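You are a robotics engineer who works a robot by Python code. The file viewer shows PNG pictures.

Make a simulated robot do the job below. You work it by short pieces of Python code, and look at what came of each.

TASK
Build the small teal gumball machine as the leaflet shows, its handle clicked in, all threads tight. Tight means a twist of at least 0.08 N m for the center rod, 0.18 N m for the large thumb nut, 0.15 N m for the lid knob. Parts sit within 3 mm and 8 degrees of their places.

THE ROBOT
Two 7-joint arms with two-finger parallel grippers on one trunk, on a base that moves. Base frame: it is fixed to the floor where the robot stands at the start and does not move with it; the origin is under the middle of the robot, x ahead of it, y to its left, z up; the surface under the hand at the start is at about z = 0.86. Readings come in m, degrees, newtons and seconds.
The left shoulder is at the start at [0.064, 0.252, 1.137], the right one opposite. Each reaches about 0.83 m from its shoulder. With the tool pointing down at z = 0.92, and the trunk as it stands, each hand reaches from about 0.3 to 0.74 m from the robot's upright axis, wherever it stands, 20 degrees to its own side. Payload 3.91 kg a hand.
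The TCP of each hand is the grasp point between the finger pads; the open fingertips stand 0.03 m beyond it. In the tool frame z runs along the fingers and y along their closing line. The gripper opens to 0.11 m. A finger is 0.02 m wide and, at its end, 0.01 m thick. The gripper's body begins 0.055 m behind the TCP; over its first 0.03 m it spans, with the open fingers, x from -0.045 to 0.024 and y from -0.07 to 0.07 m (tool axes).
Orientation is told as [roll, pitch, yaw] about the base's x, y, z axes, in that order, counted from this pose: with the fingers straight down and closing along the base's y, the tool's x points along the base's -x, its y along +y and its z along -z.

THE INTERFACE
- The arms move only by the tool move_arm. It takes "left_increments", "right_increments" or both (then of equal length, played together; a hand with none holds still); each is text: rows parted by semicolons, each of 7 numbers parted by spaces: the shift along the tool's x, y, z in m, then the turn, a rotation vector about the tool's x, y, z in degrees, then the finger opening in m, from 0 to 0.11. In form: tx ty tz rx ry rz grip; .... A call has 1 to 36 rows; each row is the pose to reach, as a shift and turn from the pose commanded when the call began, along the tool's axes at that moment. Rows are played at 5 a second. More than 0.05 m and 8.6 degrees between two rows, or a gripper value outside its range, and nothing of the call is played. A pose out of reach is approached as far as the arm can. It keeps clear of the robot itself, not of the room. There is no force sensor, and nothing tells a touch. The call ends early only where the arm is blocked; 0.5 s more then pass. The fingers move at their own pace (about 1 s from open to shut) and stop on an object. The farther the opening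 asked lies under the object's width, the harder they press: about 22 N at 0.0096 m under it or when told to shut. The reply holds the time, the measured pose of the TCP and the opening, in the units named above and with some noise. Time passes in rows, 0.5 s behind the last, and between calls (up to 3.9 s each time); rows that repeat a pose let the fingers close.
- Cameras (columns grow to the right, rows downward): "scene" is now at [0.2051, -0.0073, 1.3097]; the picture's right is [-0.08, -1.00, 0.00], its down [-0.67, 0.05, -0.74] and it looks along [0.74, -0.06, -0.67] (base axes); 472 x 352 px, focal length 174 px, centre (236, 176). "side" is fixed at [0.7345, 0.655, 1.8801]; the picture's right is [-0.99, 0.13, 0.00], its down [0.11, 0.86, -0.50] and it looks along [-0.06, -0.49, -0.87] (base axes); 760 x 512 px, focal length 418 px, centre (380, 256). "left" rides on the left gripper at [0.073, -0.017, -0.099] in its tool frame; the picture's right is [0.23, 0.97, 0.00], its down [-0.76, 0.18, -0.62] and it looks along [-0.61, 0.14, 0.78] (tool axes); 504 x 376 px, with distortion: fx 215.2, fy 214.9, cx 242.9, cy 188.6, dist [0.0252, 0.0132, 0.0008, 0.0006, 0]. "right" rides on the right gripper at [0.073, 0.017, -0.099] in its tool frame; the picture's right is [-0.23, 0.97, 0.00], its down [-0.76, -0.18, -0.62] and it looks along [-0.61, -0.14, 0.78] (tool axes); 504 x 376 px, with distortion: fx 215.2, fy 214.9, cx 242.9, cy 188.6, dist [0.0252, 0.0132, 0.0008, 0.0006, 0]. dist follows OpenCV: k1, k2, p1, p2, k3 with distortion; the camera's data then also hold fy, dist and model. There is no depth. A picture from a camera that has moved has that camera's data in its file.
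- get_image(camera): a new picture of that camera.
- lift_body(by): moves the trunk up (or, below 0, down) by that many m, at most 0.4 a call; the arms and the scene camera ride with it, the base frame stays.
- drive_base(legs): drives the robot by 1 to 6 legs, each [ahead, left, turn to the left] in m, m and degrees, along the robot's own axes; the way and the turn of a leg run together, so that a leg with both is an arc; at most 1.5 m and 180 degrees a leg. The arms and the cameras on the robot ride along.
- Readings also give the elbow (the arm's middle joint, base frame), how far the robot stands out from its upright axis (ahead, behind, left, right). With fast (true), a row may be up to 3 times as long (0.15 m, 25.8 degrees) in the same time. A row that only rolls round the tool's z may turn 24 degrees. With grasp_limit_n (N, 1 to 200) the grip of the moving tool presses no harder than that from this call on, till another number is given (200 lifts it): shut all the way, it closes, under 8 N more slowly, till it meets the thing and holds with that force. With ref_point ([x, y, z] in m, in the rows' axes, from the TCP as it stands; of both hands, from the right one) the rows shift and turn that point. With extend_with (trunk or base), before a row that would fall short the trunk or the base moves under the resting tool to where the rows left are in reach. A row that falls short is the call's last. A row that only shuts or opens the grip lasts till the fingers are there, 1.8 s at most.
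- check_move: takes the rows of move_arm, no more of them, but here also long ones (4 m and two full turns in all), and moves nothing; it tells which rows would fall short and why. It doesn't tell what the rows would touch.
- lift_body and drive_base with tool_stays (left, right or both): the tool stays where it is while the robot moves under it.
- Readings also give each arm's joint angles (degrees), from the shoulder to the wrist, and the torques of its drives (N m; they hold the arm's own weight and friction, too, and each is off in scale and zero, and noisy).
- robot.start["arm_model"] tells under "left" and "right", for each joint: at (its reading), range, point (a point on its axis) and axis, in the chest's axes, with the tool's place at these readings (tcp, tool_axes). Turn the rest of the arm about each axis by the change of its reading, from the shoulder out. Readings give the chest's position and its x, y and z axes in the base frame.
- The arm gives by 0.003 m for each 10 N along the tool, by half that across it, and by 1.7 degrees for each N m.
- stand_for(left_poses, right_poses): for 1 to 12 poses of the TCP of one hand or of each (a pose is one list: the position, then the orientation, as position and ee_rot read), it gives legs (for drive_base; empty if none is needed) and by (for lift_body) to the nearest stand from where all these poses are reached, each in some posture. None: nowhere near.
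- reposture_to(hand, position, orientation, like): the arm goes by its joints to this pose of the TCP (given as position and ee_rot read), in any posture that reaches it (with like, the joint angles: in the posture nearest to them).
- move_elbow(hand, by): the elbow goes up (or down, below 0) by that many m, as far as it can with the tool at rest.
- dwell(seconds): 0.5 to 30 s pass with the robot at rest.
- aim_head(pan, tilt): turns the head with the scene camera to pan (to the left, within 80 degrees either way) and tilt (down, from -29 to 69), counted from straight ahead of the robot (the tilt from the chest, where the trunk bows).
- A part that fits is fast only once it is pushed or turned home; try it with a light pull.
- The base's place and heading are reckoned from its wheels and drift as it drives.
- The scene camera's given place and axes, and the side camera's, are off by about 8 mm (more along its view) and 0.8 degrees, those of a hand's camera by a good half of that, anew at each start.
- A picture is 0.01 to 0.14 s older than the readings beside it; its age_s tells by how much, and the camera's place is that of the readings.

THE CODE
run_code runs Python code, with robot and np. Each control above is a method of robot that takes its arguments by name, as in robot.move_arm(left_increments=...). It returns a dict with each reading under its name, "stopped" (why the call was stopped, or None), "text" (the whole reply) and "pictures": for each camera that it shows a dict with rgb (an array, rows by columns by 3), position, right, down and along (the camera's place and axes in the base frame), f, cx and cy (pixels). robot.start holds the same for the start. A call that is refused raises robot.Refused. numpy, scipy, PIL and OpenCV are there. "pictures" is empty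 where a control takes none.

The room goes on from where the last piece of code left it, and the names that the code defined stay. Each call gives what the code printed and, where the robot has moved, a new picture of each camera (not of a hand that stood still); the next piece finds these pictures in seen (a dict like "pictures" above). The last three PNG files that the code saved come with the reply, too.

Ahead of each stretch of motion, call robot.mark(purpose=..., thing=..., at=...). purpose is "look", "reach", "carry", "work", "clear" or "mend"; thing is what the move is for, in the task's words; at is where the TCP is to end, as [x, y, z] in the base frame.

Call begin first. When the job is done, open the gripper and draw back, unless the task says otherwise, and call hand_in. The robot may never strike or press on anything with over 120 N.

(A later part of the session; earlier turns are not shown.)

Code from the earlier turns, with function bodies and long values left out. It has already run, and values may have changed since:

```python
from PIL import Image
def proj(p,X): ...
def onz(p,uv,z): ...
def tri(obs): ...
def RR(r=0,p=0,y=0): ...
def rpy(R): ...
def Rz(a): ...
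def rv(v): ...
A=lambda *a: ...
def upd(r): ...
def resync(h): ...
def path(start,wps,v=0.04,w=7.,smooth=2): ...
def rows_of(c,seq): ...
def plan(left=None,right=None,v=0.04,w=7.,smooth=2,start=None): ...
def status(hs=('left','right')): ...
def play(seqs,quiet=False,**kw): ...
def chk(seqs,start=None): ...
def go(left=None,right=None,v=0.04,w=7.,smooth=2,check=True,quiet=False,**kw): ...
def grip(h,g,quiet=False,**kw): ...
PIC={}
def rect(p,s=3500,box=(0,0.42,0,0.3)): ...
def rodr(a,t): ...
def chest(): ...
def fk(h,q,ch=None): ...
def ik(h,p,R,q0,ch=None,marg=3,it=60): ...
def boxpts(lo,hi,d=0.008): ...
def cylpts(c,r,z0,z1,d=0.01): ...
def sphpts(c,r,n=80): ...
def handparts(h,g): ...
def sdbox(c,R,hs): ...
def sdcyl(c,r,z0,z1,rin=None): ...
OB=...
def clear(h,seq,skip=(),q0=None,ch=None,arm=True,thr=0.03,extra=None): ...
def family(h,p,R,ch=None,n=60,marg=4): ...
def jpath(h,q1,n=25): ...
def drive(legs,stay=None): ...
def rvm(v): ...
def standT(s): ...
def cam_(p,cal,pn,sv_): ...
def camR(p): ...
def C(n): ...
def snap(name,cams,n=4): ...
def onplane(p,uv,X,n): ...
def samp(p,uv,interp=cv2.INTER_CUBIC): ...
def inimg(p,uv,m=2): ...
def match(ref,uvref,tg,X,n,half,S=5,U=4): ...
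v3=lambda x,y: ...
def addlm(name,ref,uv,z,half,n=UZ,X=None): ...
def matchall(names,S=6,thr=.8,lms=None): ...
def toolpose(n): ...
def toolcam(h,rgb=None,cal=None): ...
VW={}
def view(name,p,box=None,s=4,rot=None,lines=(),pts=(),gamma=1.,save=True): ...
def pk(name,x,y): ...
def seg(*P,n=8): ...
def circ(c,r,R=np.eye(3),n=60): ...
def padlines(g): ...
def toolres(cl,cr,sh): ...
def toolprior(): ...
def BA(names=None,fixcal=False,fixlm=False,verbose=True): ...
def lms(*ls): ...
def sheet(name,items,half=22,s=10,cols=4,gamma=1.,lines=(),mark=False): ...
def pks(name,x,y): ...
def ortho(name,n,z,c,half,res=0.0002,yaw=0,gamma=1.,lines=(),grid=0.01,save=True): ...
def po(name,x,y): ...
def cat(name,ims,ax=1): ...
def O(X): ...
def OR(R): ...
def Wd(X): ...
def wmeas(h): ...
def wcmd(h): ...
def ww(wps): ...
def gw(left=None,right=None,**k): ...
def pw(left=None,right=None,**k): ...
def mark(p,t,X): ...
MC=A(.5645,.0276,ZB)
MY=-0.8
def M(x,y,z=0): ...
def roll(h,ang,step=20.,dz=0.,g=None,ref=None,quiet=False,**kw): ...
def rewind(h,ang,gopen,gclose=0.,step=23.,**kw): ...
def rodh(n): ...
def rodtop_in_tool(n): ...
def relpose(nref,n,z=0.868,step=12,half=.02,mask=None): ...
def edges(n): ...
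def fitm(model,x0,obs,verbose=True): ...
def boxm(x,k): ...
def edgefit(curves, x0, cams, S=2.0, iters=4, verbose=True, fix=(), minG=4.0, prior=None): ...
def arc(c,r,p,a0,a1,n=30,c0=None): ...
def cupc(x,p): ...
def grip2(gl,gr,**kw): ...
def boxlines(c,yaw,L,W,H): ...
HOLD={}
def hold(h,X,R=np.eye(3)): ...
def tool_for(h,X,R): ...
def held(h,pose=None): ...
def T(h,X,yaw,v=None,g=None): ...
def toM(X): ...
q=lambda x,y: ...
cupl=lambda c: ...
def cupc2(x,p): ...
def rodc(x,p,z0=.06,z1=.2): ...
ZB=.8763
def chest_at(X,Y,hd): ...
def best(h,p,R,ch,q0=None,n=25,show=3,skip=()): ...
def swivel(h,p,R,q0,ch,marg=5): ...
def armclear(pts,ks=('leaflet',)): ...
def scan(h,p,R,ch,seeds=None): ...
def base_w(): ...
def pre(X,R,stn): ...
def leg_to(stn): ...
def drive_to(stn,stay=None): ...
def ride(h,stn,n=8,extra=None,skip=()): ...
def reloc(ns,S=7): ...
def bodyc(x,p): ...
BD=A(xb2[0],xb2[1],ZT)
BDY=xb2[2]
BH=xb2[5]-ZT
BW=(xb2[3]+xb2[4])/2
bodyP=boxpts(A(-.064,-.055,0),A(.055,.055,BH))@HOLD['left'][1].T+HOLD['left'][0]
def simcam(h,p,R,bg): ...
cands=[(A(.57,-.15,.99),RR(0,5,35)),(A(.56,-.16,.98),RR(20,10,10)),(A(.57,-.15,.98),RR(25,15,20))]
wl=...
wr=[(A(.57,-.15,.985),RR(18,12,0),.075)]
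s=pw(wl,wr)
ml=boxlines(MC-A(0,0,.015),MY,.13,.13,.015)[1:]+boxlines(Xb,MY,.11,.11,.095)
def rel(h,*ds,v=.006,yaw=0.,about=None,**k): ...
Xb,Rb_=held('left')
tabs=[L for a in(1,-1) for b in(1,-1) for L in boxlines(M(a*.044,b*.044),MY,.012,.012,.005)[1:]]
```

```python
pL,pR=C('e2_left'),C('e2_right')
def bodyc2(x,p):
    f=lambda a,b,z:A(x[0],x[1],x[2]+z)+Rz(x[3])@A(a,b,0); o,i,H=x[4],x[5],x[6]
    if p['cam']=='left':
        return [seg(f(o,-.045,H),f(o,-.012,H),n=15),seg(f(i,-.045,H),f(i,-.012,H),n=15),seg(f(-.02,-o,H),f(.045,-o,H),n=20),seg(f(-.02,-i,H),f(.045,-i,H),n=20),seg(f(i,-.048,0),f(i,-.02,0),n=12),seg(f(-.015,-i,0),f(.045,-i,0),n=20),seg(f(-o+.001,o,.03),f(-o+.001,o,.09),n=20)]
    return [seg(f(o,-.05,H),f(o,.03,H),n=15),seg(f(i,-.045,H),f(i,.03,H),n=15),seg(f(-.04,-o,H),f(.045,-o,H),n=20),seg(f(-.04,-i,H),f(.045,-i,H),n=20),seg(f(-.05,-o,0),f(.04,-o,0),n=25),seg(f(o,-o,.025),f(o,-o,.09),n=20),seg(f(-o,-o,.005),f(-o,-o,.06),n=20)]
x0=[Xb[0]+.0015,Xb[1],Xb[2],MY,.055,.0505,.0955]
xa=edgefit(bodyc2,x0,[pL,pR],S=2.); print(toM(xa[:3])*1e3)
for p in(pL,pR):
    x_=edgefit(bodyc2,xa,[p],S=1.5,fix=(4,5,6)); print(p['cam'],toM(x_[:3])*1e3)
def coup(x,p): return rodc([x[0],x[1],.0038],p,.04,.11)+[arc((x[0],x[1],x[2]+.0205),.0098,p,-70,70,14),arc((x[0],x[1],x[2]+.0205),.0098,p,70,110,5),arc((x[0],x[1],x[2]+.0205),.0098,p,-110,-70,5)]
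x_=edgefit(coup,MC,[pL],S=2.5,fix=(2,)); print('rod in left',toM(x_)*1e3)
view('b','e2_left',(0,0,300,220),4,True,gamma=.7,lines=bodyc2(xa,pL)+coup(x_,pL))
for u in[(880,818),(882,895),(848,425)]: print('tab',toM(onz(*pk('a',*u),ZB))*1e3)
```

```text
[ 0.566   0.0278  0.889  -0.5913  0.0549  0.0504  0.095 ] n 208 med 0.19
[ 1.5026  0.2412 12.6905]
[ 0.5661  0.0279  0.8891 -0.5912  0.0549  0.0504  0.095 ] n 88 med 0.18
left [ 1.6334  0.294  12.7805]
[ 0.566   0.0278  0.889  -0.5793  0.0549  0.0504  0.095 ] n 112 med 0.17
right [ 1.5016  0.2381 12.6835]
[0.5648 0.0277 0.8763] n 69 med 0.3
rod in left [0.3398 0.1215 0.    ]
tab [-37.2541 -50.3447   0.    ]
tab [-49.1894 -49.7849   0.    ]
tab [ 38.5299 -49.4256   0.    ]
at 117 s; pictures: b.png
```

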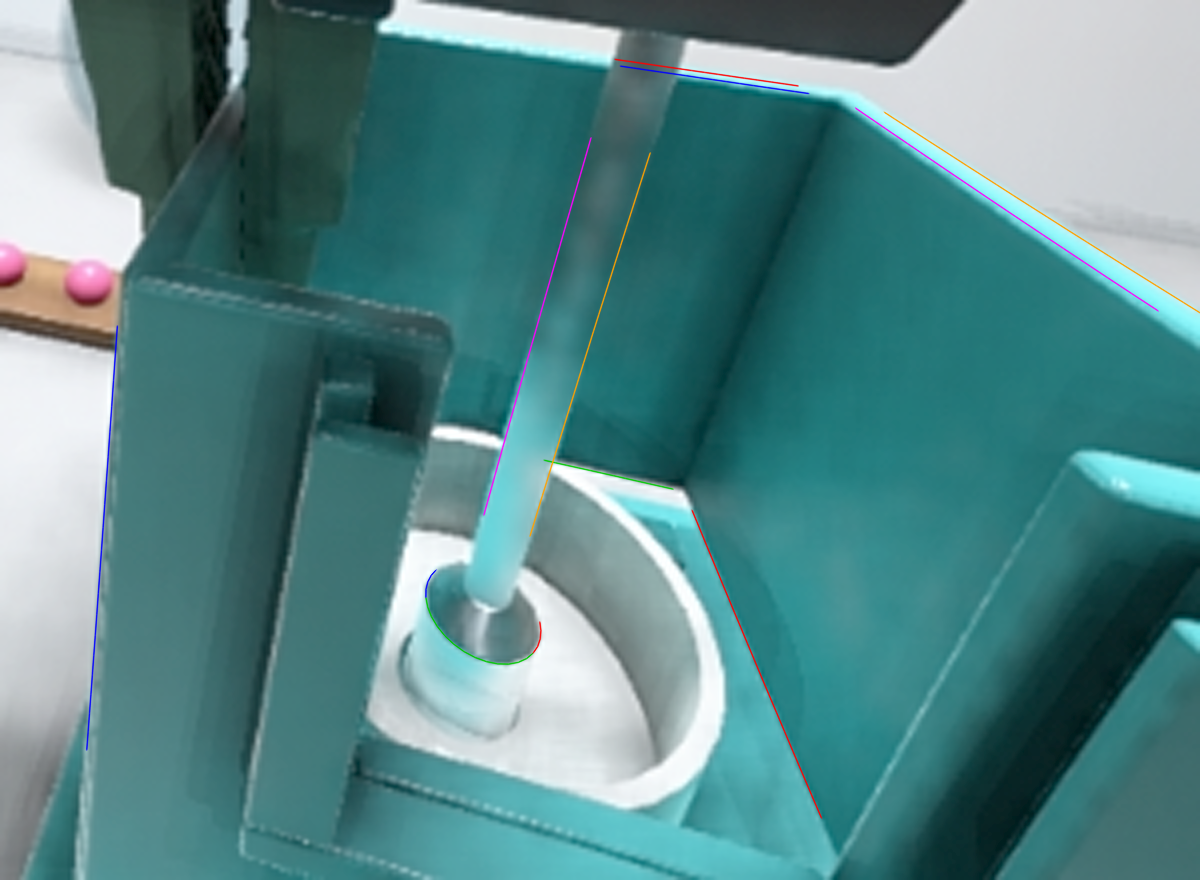

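```python
rel('left',A(-.0009,-.0001,-.003),A(-.0009,-.0001,-.013),v=.004)
snap('e3',['left','right'])
x3=edgefit(bodyc2,np.r_[M(.0005,0,0),-.6,xa[4:]],[C('e3_right')],S=3,fix=(4,5,6)); print(toM(x3[:3])*1e3)
view('a','e3_right',(290,0,504,215),4,True,gamma=.8);
```

```text
left pos [0.5626 0.0809 0.963 ] rot [-0.1, -29.8, -0.8] grip 0.0048 | err mm [-0.9 -0.2  1.3] deg [-0.08  0.2   0.02]
   q [85.4, 45.2, -95.1, 123.2, 42.1, -78.0, 84.0] tau [16.52, 0.47, 6.82, 1.45, -0.78, -0.01, -0.12] elbow [0.385, 0.3759, 1.1781]
   t 118.3 base [0.125, -0.0894, 0.0] chest [0.1203, -0.0922, 1.2498] trunk [-0.5, 0.014]
[ 0.565   0.0281  0.8753 -0.5363  0.0549  0.0504  0.095 ] n 123 med 0.17
[ 0.5038  0.4677 -0.9538]
at 118 s; pictures: scene, left, side, a.png
```

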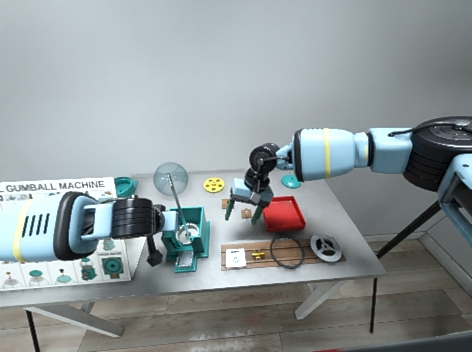

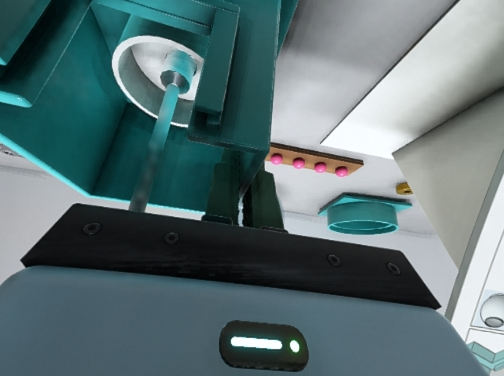

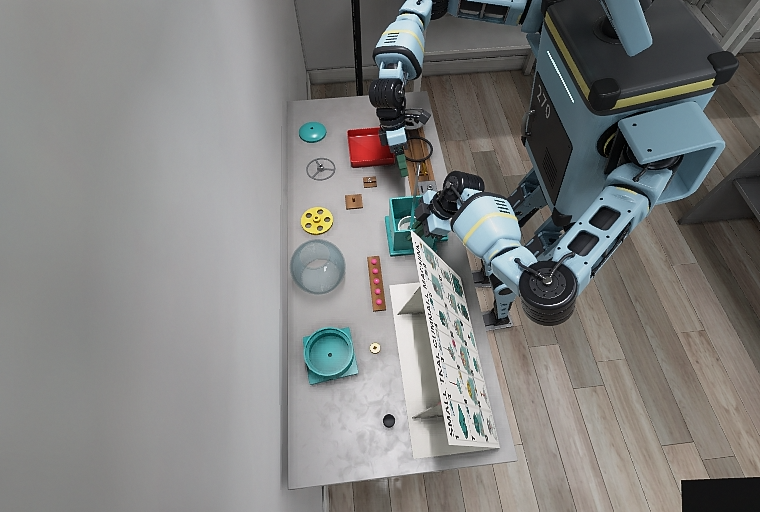

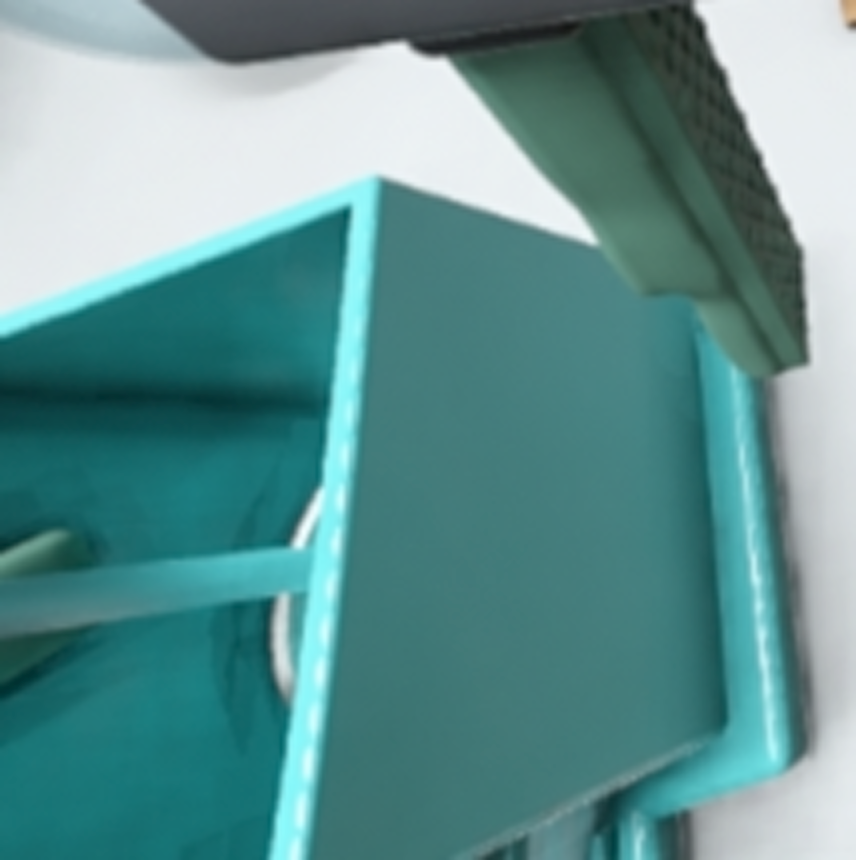

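```python
MC[:]=[.565,.028,.8758]; ZB=MC[2]; MY=-.6; BH=.095
def inframe(p,c,yaw):
    q=dict(p); Q=Rz(yaw).T; R=Q@camR(p); q.update(position=Q@(p['position']-c),_R=R,right=R[:,0],down=R[:,1],along=R[:,2]); return q
cb={'d0':inframe(C('d0_left'),BD,BDY),'d1':inframe(C('d1_left'),BD,BDY),'d2':inframe(C('d2_left'),BD,BDY),'e2':inframe(C('e2_left'),xa[:3],xa[3])}
def sheetp(name,items,half=22,s=10,cols=4,gamma=1.,lines=()):
    ims=[]
    for i,(p,X) in enumerate(items):
        c=np.round(proj(p,X)).astype(int); h,w=p['rgb'].shape[:2]; c=np.clip(c,half,A(w-half,h-half)).astype(int)
        ims.append(view('%s%d'%(name,i),p,(c[0]-half,c[1]-half,c[0]+half,c[1]+half),s,p['cam'] in('left','right'),lines=lines,gamma=gamma,save=False))
    while len(ims)%cols: ims.append(ims[0]*0)
    Image.fromarray(np.concatenate([np.concatenate(ims[i:i+cols],1) for i in range(0,len(ims),cols)],0)).save(name+'.png'); VW[name]=(2*half*s,cols)
sheetp('a',[(cb[k],A(-.057,.03,.088)) for k in['d1','d2','e2']]+[(cb['d0'],A(-.057,0,.07)),(cb['e2'],A(-.057,.028,.04)),(cb['e2'],A(-.057,-.028,.088))],35,8,3,.55)
PL=A(.487,-.123,.873)
sheet('b',[(n,PL) for n in['a0_left','b2_right','d0_right','d1_right','e1_right','b0_right']],55,5,3,1.2)
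```

```text
at 118 s; pictures: a.png, b.png
```

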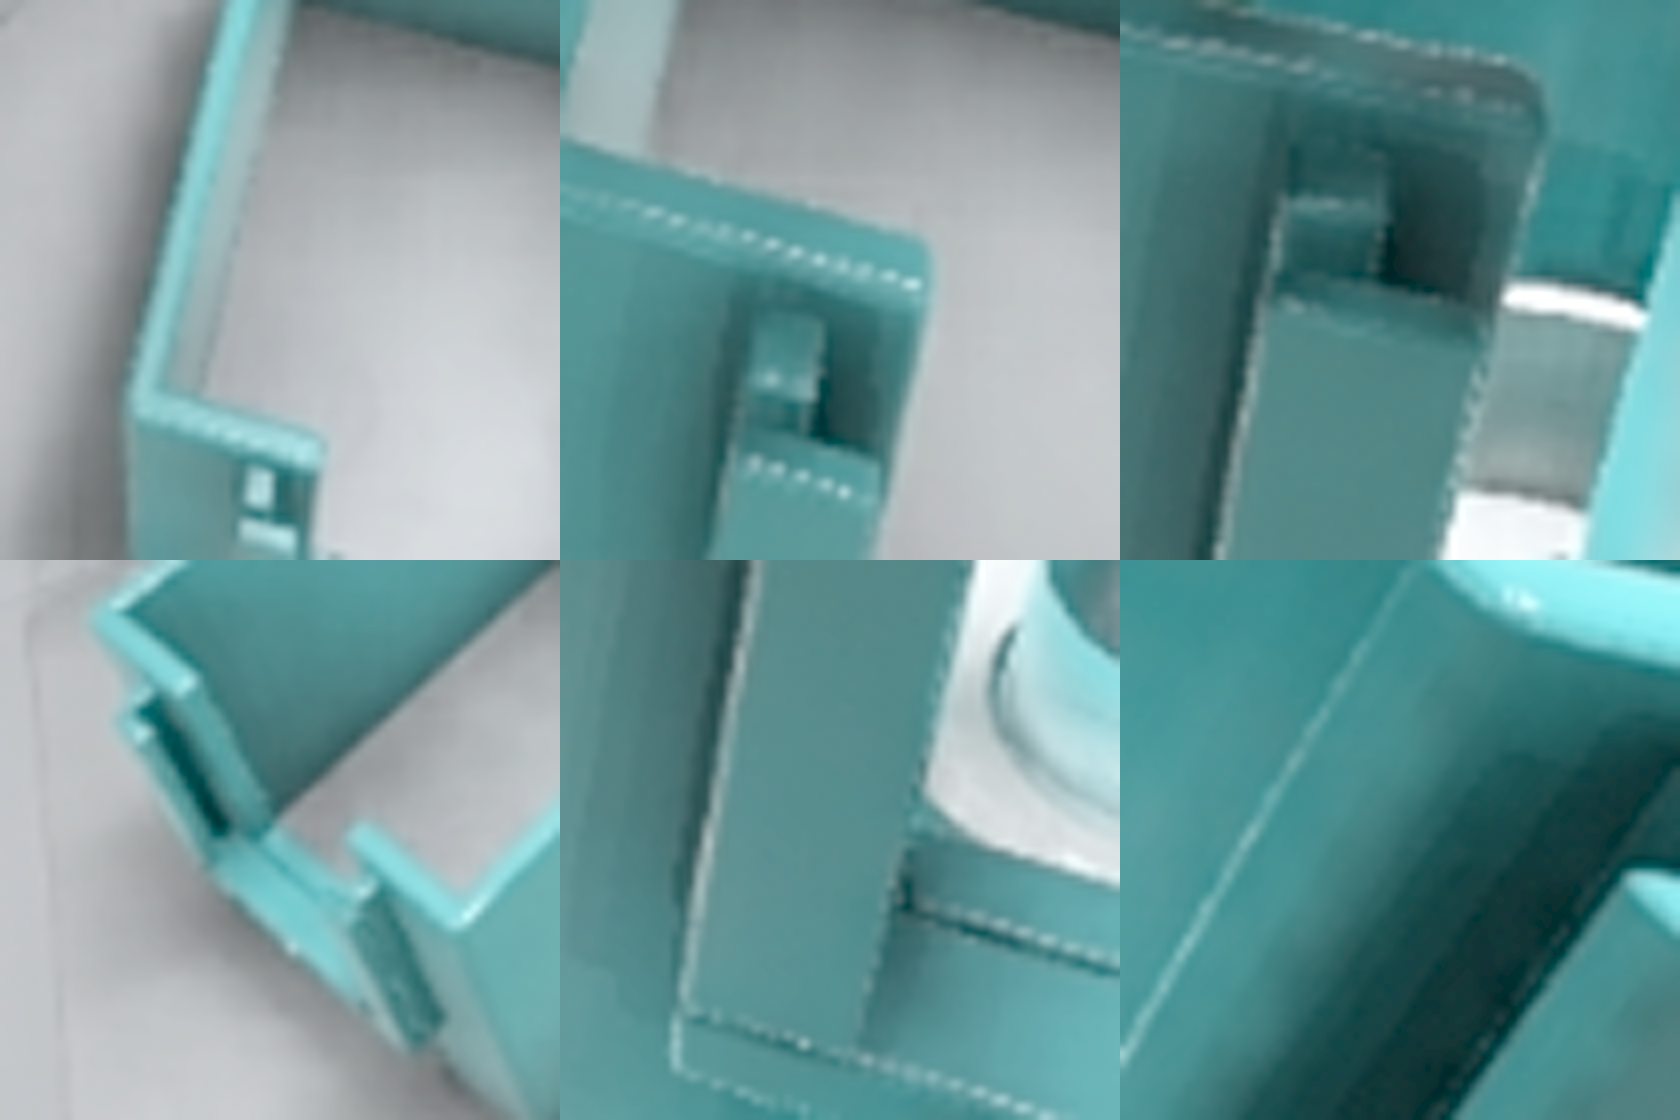

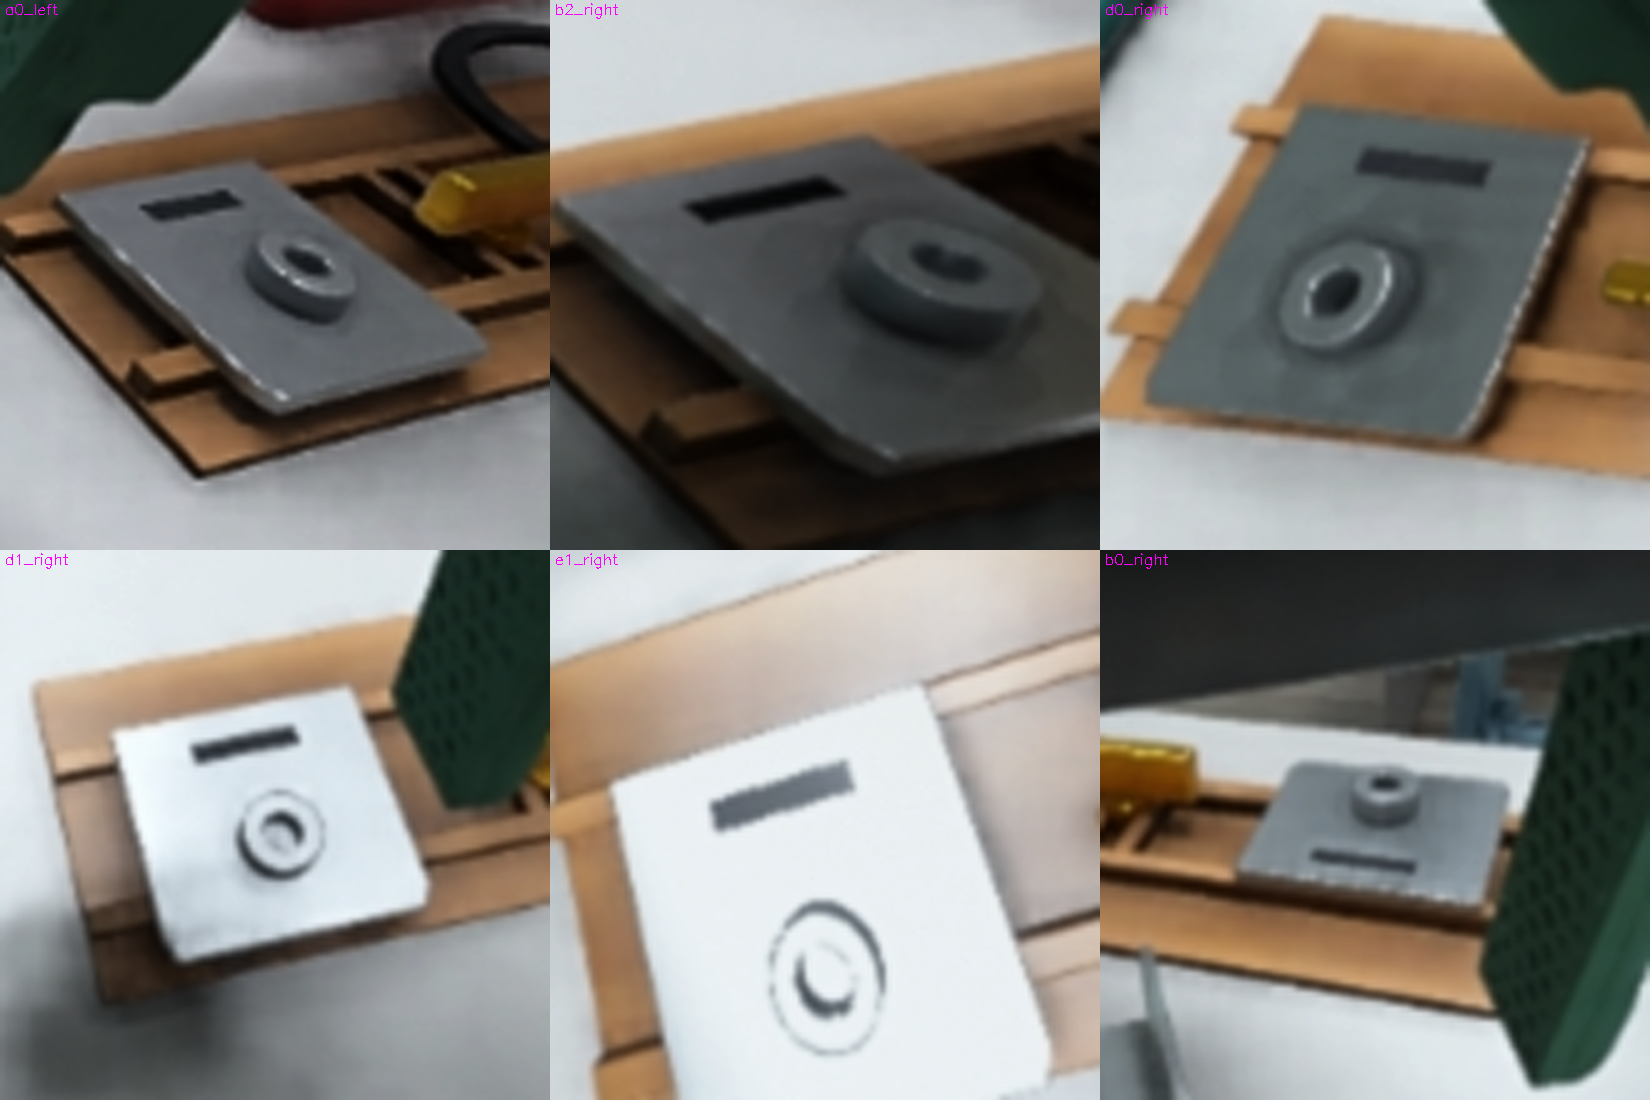

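```python
def t_(nm,vw,*us):
    X,e=tri([pks(vw,*u) for u in us]); print(nm,np.round(X*1e3,1),np.round([np.linalg.norm(k) for k in e],1)); return X
t_('wall window front top','a',(320,472),(925,297),(1545,120))
t_('spacer inner back top','a',(277,470),(822,320),(1385,150))
t_('spacer inner front top','a',(270,507),(815,398),(1385,212))
t_('lip inner back top','a',(297,533),(882,462),(1487,312))
t_('lip inner front top','a',(293,552),(880,500),(1485,340))
t_('lip outer front top','a',(238,537),(735,465),(1268,303))
print('floor of slot',onplane(*pks('a',862,1045),A(-.0635,0,0),A(1,0,0)),onplane(*pks('a',905,905),A(-.055,0,0),A(1,0,0)))
c1=t_('top L','b',(57,195),(555,203),(1302,103),(111,733),(610,783),(1488,895))
c2=t_('top R','b',(250,160),(868,133),(1590,140),(350,685),(922,682),(1238,872))
c3=t_('bot L','b',(276,405),(893,462),(1148,402),(178,962),(1500,778))
c4=t_('bot R','b',(480,354),(1465,437),(425,905),(1297,762))
c5=t_('boss','b',(305,263),(948,265),(1334,295),(282,830),(827,982),(1386,784))
c6=t_('slot','b',(192,206),(765,200),(1423,167),(245,744),(782,797),(1363,861))
```

```text
wall window front top [-55.1  25.   96. ] [0.6 1.3 0.2]
spacer inner back top [-55.8  31.2  93.1] [0.5 1.  0.9]
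spacer inner front top [-60.1  31.1  93.2] [0.4 1.3 1. ]
lip inner back top [-61.1  26.6  90.3] [0.3 0.8 0.4]
lip inner front top [-63.3  26.7  90.8] [0.3 0.5 0.6]
lip outer front top [-63.5  35.1  90.4] [0.6 0.9 0.9]
floor of slot [-0.0635  0.0266  0.0429] [-0.055   0.0245  0.0404]
top L [515.9 -92.2 873.5] [0.6 2.2 2.2 0.3 1.2 2.5]
top R [ 516.1 -152.3  872.8] [0.5 0.8 1.5 0.5 0.4 1.7]
bot L [461.6 -94.2 872.6] [1.2 1.8 3.3 0.5 1.7]
bot R [ 461.9 -150.5  871.6] [1.4 2.  0.4 1.4]
boss [ 481.7 -122.2  880.8] [0.6 1.1 1.2 0.4 0.8 1.2]
slot [ 506.3 -122.4  873.3] [0.4 1.3 1.5 0.4 0.4 1.1]
at 118 s; pictures: none, as the robot has not moved
```

```python
def sdwalls(c,R,o,i,z0,z1):
    def f(X):
        q=np.abs((X-c)@R)[:,:2].max(1); a=np.maximum(q-o,i-q); Q=np.c_[a,np.maximum(z0-X[:,2],X[:,2]-z1)]
        return np.linalg.norm(np.maximum(Q,0),axis=1)+np.minimum(Q.max(1),0)
    return f
OB['mbody']=sdwalls(MC.copy(),Rz(MY),.055,.05,ZB,ZB+BH); OB['rod']=sdcyl(MC.copy(),.004,ZB,1.159); OB['guide']=sdbox(M(-.0595,0,.066),Rz(MY),A(.0045,.035,.027))
PL=A(.4617,-.1223,.869); PLY=0.0   # bottom edge centre of the back face
Rg=RR(0,35,PLY); Lc_=PL+A(.0425,0,-.004); gp=Lc_+Rg[:,0]*.01-Rg[:,2]*.03
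pl,Rl=wcmd('left')
wl=[(pl-Rl[:,2]*.06,Rl,.03,.025),(A(.49,.12,1.07),RR(0,-25,-35),.05),(A(.47,.165,1.07),RR(0,-20,-72),.07)]
wr=[(gp-Rg[:,2]*.035,Rg,.085)]
s=pw(wl,wr); clear('left',s['left'],thr=.04); clear('right',s['right'],thr=.04); print(chk(s))
mark('clear','body',wl[-1][0])
grip('left',.028,quiet=True)
mark('reach','coin mechanism plate',gp)
gw(wl,wr)
snap('f0',['left','right','scene'])
def platel(c,R): 
    f=lambda u,v,w:c+R@A(u,v,w)
    return [seg(f(0,.027,.004),f(.004,.03,.004),f(.0543,.03,.004),f(.0543,-.03,.004),f(.004,-.03,.004),f(0,-.027,.004),f(0,.027,.004)),circ(f(.02,0,.0118),.009,R),circ(f(.02,0,.0118),.004,R)]
view('a','f0_right',(100,40,400,240),5,True,lines=platel(PL,Rz(PLY)))
hd_=A(.487,-.195,.885)
sheet('b',[(n,hd_) for n in['a0_left','b0_right','d0_right','e0_right','e1_right','f0_right']],45,6,3,.8)
```

```text
left 15 rows; near: {'finger-mbody': (-1, 0), 'body-rod': (7, 0), 'body-leaflet': (26, 0), 'finger-rod': (26, 2), 'finger-leaflet': (30, 13), 'finger-guide': (31, 3), 'finger-cup': (32, 0), 'body-mbody': (32, 0), 'body-guide': (34, 0), 'wrist-rod': (39, 0)} q [100.  74. -89. 132.  95. -71. -15.]
right 15 rows; near: {'finger-board': (6, 14), 'body-mbody': (25, 14), 'finger-table': (34, 14), 'finger-mbody': (37, 14), 'finger-base': (38, 14)} q [  96.    5. -114.   65.  -54.   86. -128.]
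every row is in reach
left pos [0.4666 0.1652 1.0703] rot [-0.1, -19.9, -72.3] grip 0.0691 | err mm [-1.9 -0.2  0.3] deg [ 0.07  0.12 -0.26]
   q [98.8, 73.8, -87.6, 132.1, 95.1, -71.6, -14.7] tau [12.11, -0.41, 6.0, -0.35, 0.06, 0.19, -0.09] elbow [0.2617, 0.4734, 1.2452]
right pos [ 0.5317 -0.1217  0.9243] rot [0.1, 34.9, 0.2] grip 0.084 | err mm [0.3 0.2 0.3] deg [ 0.08 -0.1   0.21]
   q [95.9, 5.3, -115.0, 64.9, -53.7, 85.3, -128.8] tau [17.96, -1.18, 6.97, -0.41, 0.35, 0.12, 0.05] elbow [0.4701, -0.3481, 1.2073]
   t 122.6 base [0.125, -0.0894, 0.0] chest [0.1194, -0.0913, 1.2509] trunk [-0.5, 0.014]
at 123 s; pictures: scene, right, left, side, a.png, b.png
```

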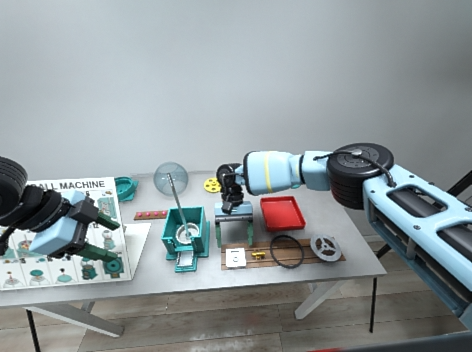

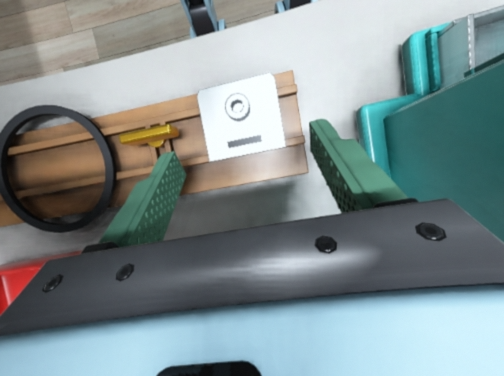

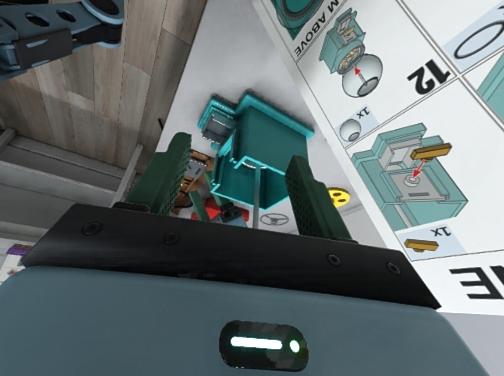

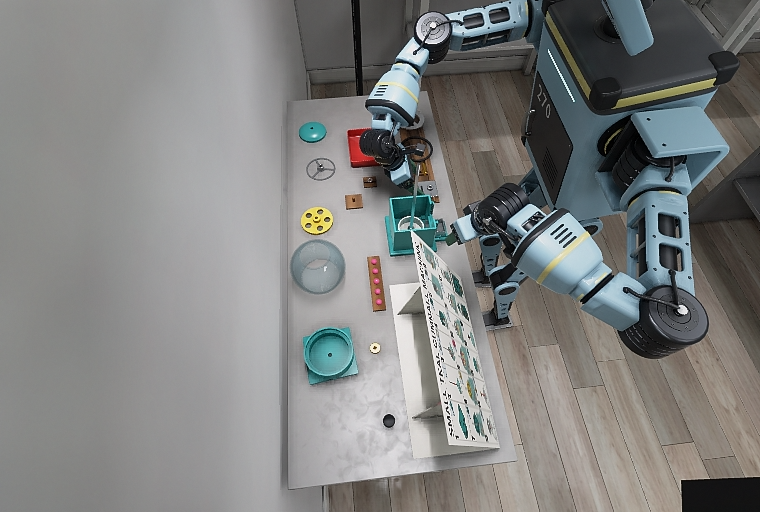

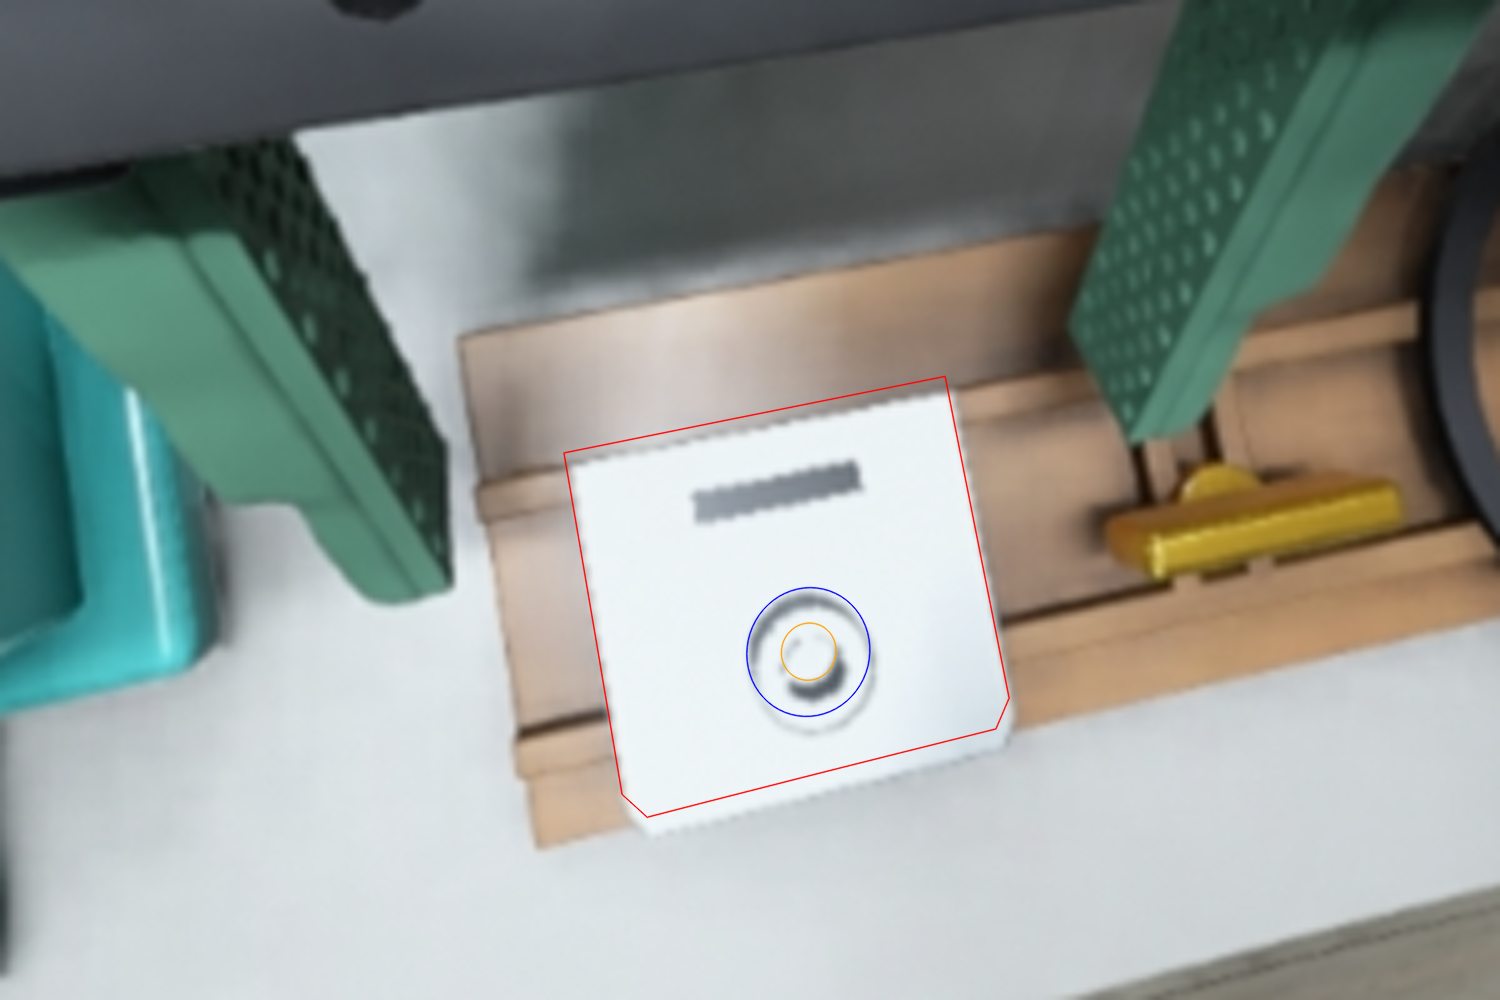

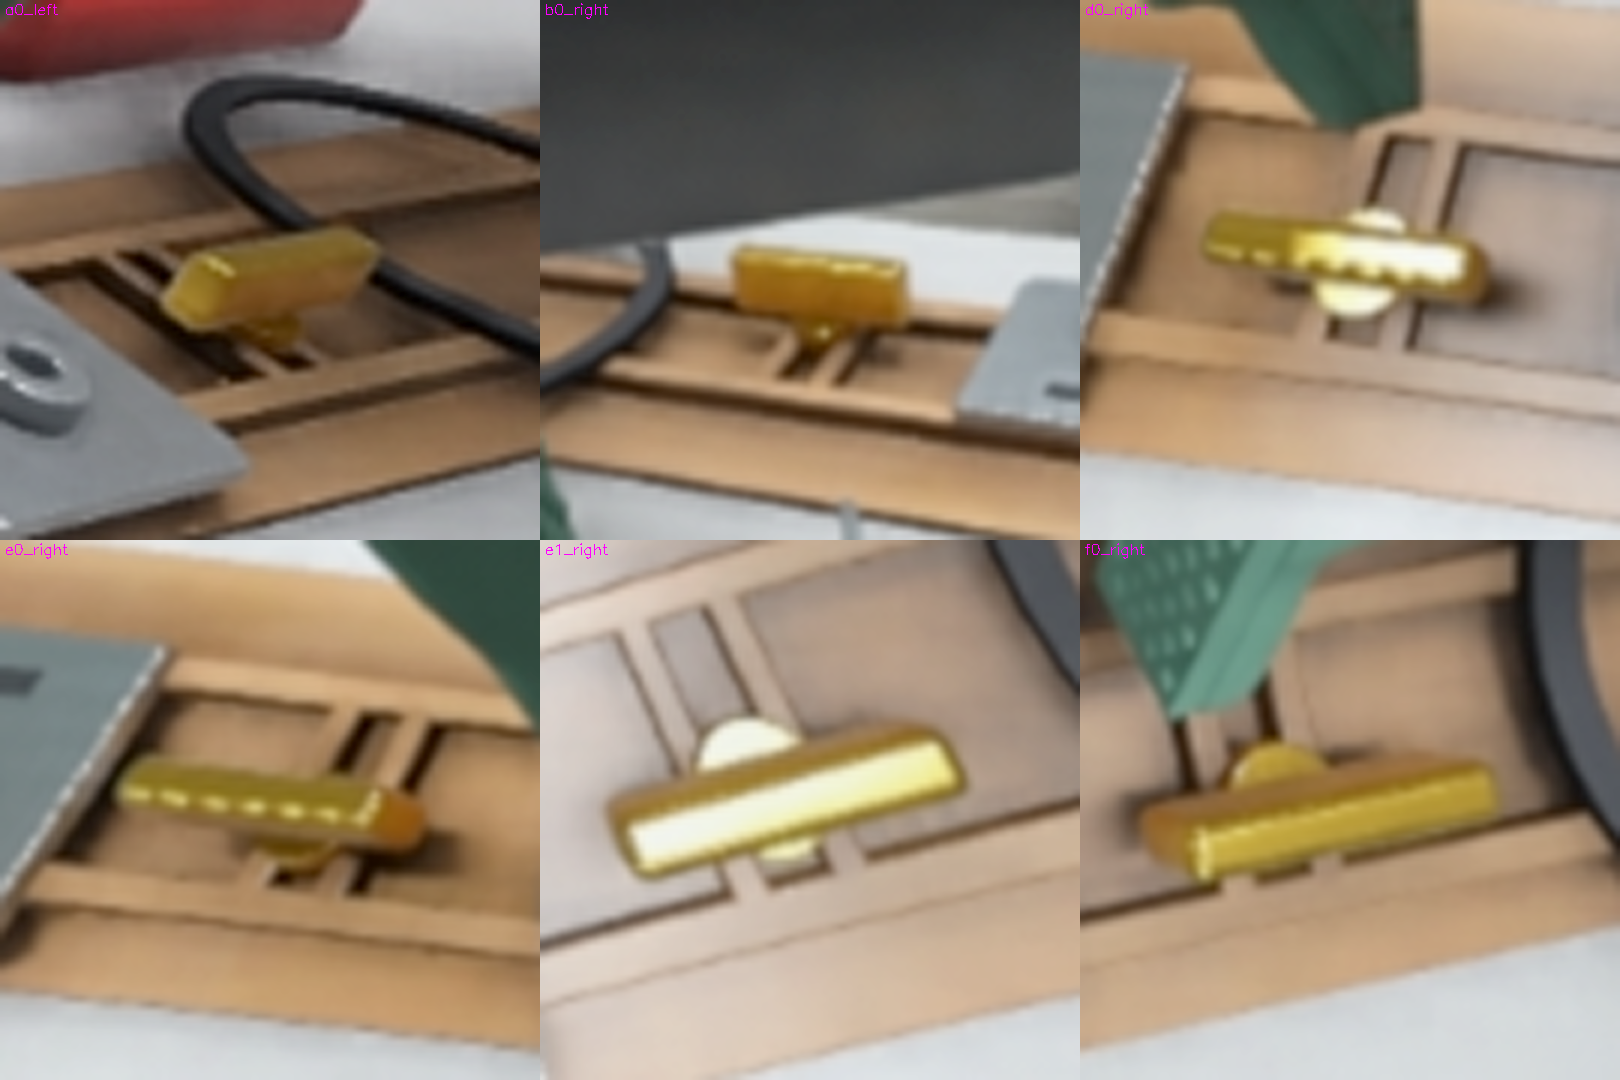

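```python
def platec(x,p):
    c=A(x[0],x[1],x[2]); R=Rz(x[3]); f=lambda u,v:c+R@A(u,v,.004); Hh,Ww=x[4],x[5]
    return [seg(f(0,.025),f(0,-.025),n=20),seg(f(Hh,.028),f(Hh,-.028),n=20),seg(f(.006,Ww),f(.05,Ww),n=20),seg(f(.006,-Ww),f(.05,-Ww),n=20)]
xp=edgefit(platec,[.4595,-.1228,.869,0,.055,.03],[C('f0_right')],fix=(2,))
for nm,u in [('far rail near',(483,523)),('far rail far',(477,488)),('far rail near R',(1000,420)),('near rail far',(516,742)),('near rail near',(521,778))]: print(nm,onz(*pk('a',*u),.869))
print('boss',onz(*pk('a',813,670),.8808))
t_('bar top L','b',(190,262),(903,262),(1205,238),(122,780),(635,852),(1198,853))
t_('bar top R','b',(362,235),(736,249),(1468,262),(380,805),(958,762),(1495,787))
t_('bar bot L','b',(175,318),(907,318),(1155,842))
t_('hub','b',(268,322),(820,325),(1364,263),(295,832),(765,788),(1290,800))
```

```text
[ 0.459  -0.1226  0.869  -0.2446  0.0546  0.03  ] n 80 med 0.08
far rail near [ 0.5077 -0.0785  0.869 ]
far rail far [ 0.513  -0.0785  0.869 ]
far rail near R [ 0.507 -0.161  0.869]
near rail far [ 0.4752 -0.0781  0.869 ]
near rail near [ 0.47  -0.078  0.869]
boss [ 0.479  -0.1225  0.8808]
bar top L [ 488.2 -172.3  888.4] [4.3 1.6 1.3 1.4 1.1 3.2]
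bar top R [ 488.  -212.7  888.4] [0.7 1.2 1.8 2.1 0.1 2.7]
bar bot L [ 487.  -171.7  875.9] [2.2 0.5 3.2]
hub [ 487.2 -193.2  872.5] [2.  1.1 2.3 1.5 1.6 2.4]
at 123 s; pictures: none, as the robot has not moved
```

```python
PL=A(xp[0],xp[1],.869); PLY=xp[3]
Rg=RR(0,35,PLY); Lc_=PL+A(.0432,0,-.004); gp=Lc_+Rg[:,0]*.01-Rg[:,2]*.03
gw(None,[(gp-Rg[:,2]*.022,Rg,.071,.012),(gp,Rg,.071,.012)])
grip('right',.045)
snap('f1',['right'])
x1=edgefit(platec,xp,[C('f1_right')],fix=(2,4,5))
view('a','f1_right',(120,40,380,230),5,True,lines=platel(A(*x1[:3]),Rz(x1[3])));
```

```text
right pos [ 0.509  -0.1215  0.8939] rot [0.1, 34.9, 0.2] grip 0.0704 | err mm [-0.3  0.7 -1.4] deg [ 0.08 -0.1   0.46]
   q [93.3, 6.1, -116.1, 68.4, -55.8, 81.2, -127.0] tau [17.84, -1.42, 7.06, -0.3, 0.45, 0.19, 0.02] elbow [0.4667, -0.3505, 1.1925]
   t 124.2 base [0.125, -0.0894, 0.0] chest [0.1196, -0.0914, 1.2509] trunk [-0.5, 0.014]
right pos [ 0.509  -0.1214  0.8941] rot [0.1, 34.9, 0.3] grip 0.059 | err mm [-0.3  0.8 -1.2] deg [ 0.08 -0.1   0.56]
   q [93.3, 6.1, -116.1, 68.4, -55.8, 81.2, -127.0] tau [17.38, -0.81, 6.96, -0.13, 0.41, 0.19, 0.02] elbow [0.4667, -0.3505, 1.1925]
   t 124.8 base [0.125, -0.0894, 0.0] chest [0.1196, -0.0915, 1.2509] trunk [-0.5, 0.014]
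[ 0.4593 -0.1235  0.869   0.0982  0.0546  0.03  ] n 78 med 0.34
at 125 s; pictures: scene, right, side, a.png
```

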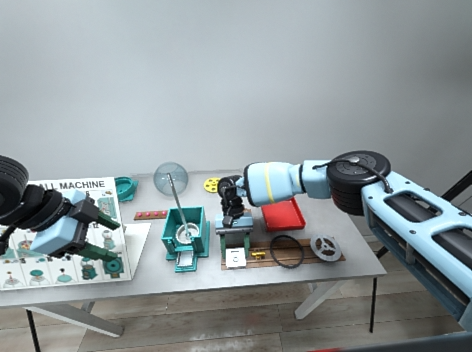

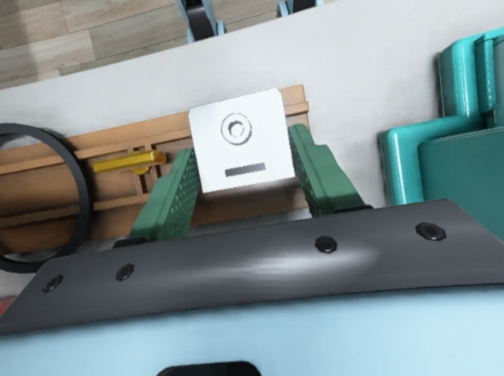

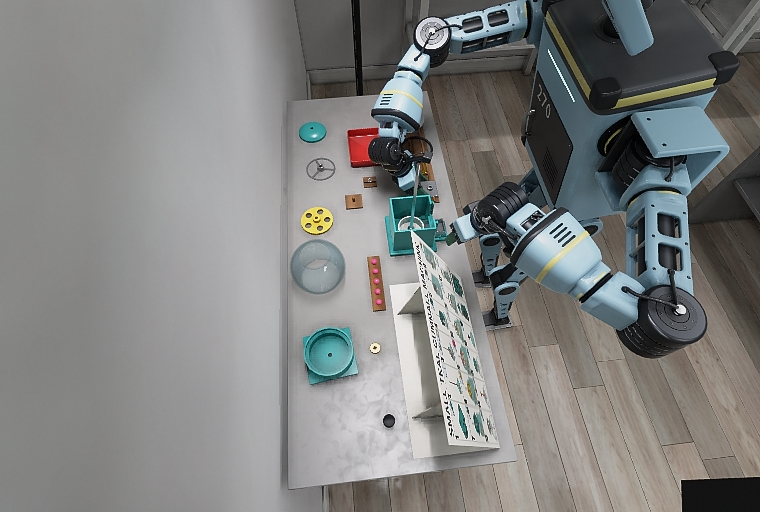

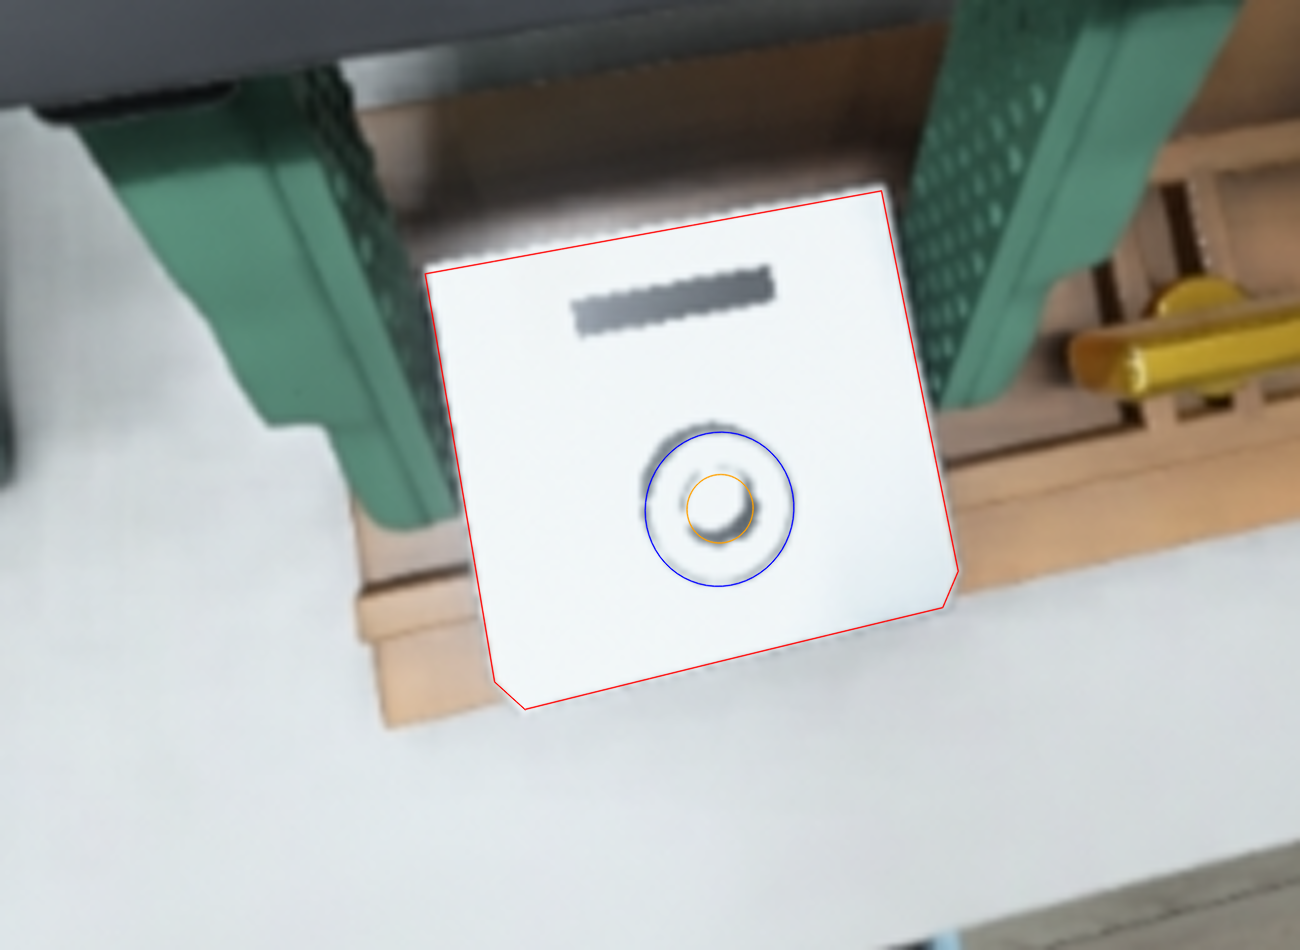

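```python
def hold_from_pic(h,n,X,R):
    p,Rt=toolpose(n); HOLD[h]=(Rt.T@(np.array(X)-p),Rt.T@R)
hold_from_pic('right','f1_right',A(x1[0],x1[1]+.0003,.869),Rz(x1[3]))
def TR(h,X,R,v=None,g=None):
    p,Rt=tool_for(h,X,R); return (p,Rt,g) if v is None else (p,Rt,g,v)
Rup=Rz(MY)@rv([0,-90,0])
plP=boxpts(A(0,-.03,0),A(.0546,.03,.004),.006)@HOLD['right'][1].T+HOLD['right'][0]
p0,R_=wcmd('right')
wr=[(p0+A(0,0,.03),R_,None,.02),TR('right',A(.475,-.115,.96),rv([0,-40,0])),TR('right',A(.495,-.04,.995),rv([0,-80,0])),TR('right',M(-.0558,0,.115),Rup,.025),TR('right',M(-.0558,0,.1005),Rup,.01)]
s=pw(None,wr); clear('right',s['right'],extra=plP,thr=.04); print(chk(s))
mark('carry','coin mechanism plate',TR('right',M(-.0558,0,.066),Rup)[0])
gw(None,wr)
snap('f2',['left','right','scene'])
Xp,Rp_=held('right'); print(toM(Xp)*1e3)
def slotl():
    L=[]
    for s_ in(1,-1): L+=[seg(M(-.055,s_*.055,.095),M(-.055,s_*.025,.095)),seg(M(-.055,s_*.031,.093),M(-.0605,s_*.031,.093)),seg(M(-.0607,s_*.0266,.0905),M(-.0607,s_*.035,.0905),M(-.0637,s_*.035,.0905),M(-.0637,s_*.0266,.0905),M(-.0637,s_*.0266,.042))]
    return L
view('a','f2_right',(150,0,340,200),5,True,lines=platel(Xp,Rp_)+slotl(),gamma=.7)
sheet('b',[('f2_left',M(-.057,0,.1))]*1,35,12,1,.6); sheet('c',[('f2_left',M(-.057,0,.1))]*1,35,12,1,.6,lines=platel(Xp,Rp_)[:1]+slotl())
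```

```text
right 20 rows; near: {'finger-board': (-16, 0), 'load-board': (-14, 0), 'load-mbody': (6, 19), 'load-guide': (8, 19), 'finger-table': (11, 0), 'load-table': (14, 0), 'body-mbody': (25, 2), 'finger-mbody': (31, 19), 'finger-guide': (31, 19)} q [ 113.  -20. -117.  106. -130.   94.  -45.]
every row is in reach
right pos [0.4796 0.0296 1.0256] rot [-0.1, -55.3, -0.5] grip 0.059 | err mm [-1.4  0.5 -0.1] deg [-0.   -0.27  0.06]
   q [106.3, -17.3, -113.6, 106.1, -135.7, 98.9, -49.8] tau [12.06, 0.81, 7.59, -0.08, -0.72, 0.39, 0.05] elbow [0.4477, -0.2165, 1.2689]
   t 129.8 base [0.125, -0.0894, 0.0] chest [0.1179, -0.0905, 1.2513] trunk [-0.5, 0.014]
[-56.9929   0.4613 100.5737]
at 130 s; pictures: scene, right, side, a.png, b.png, c.png
```

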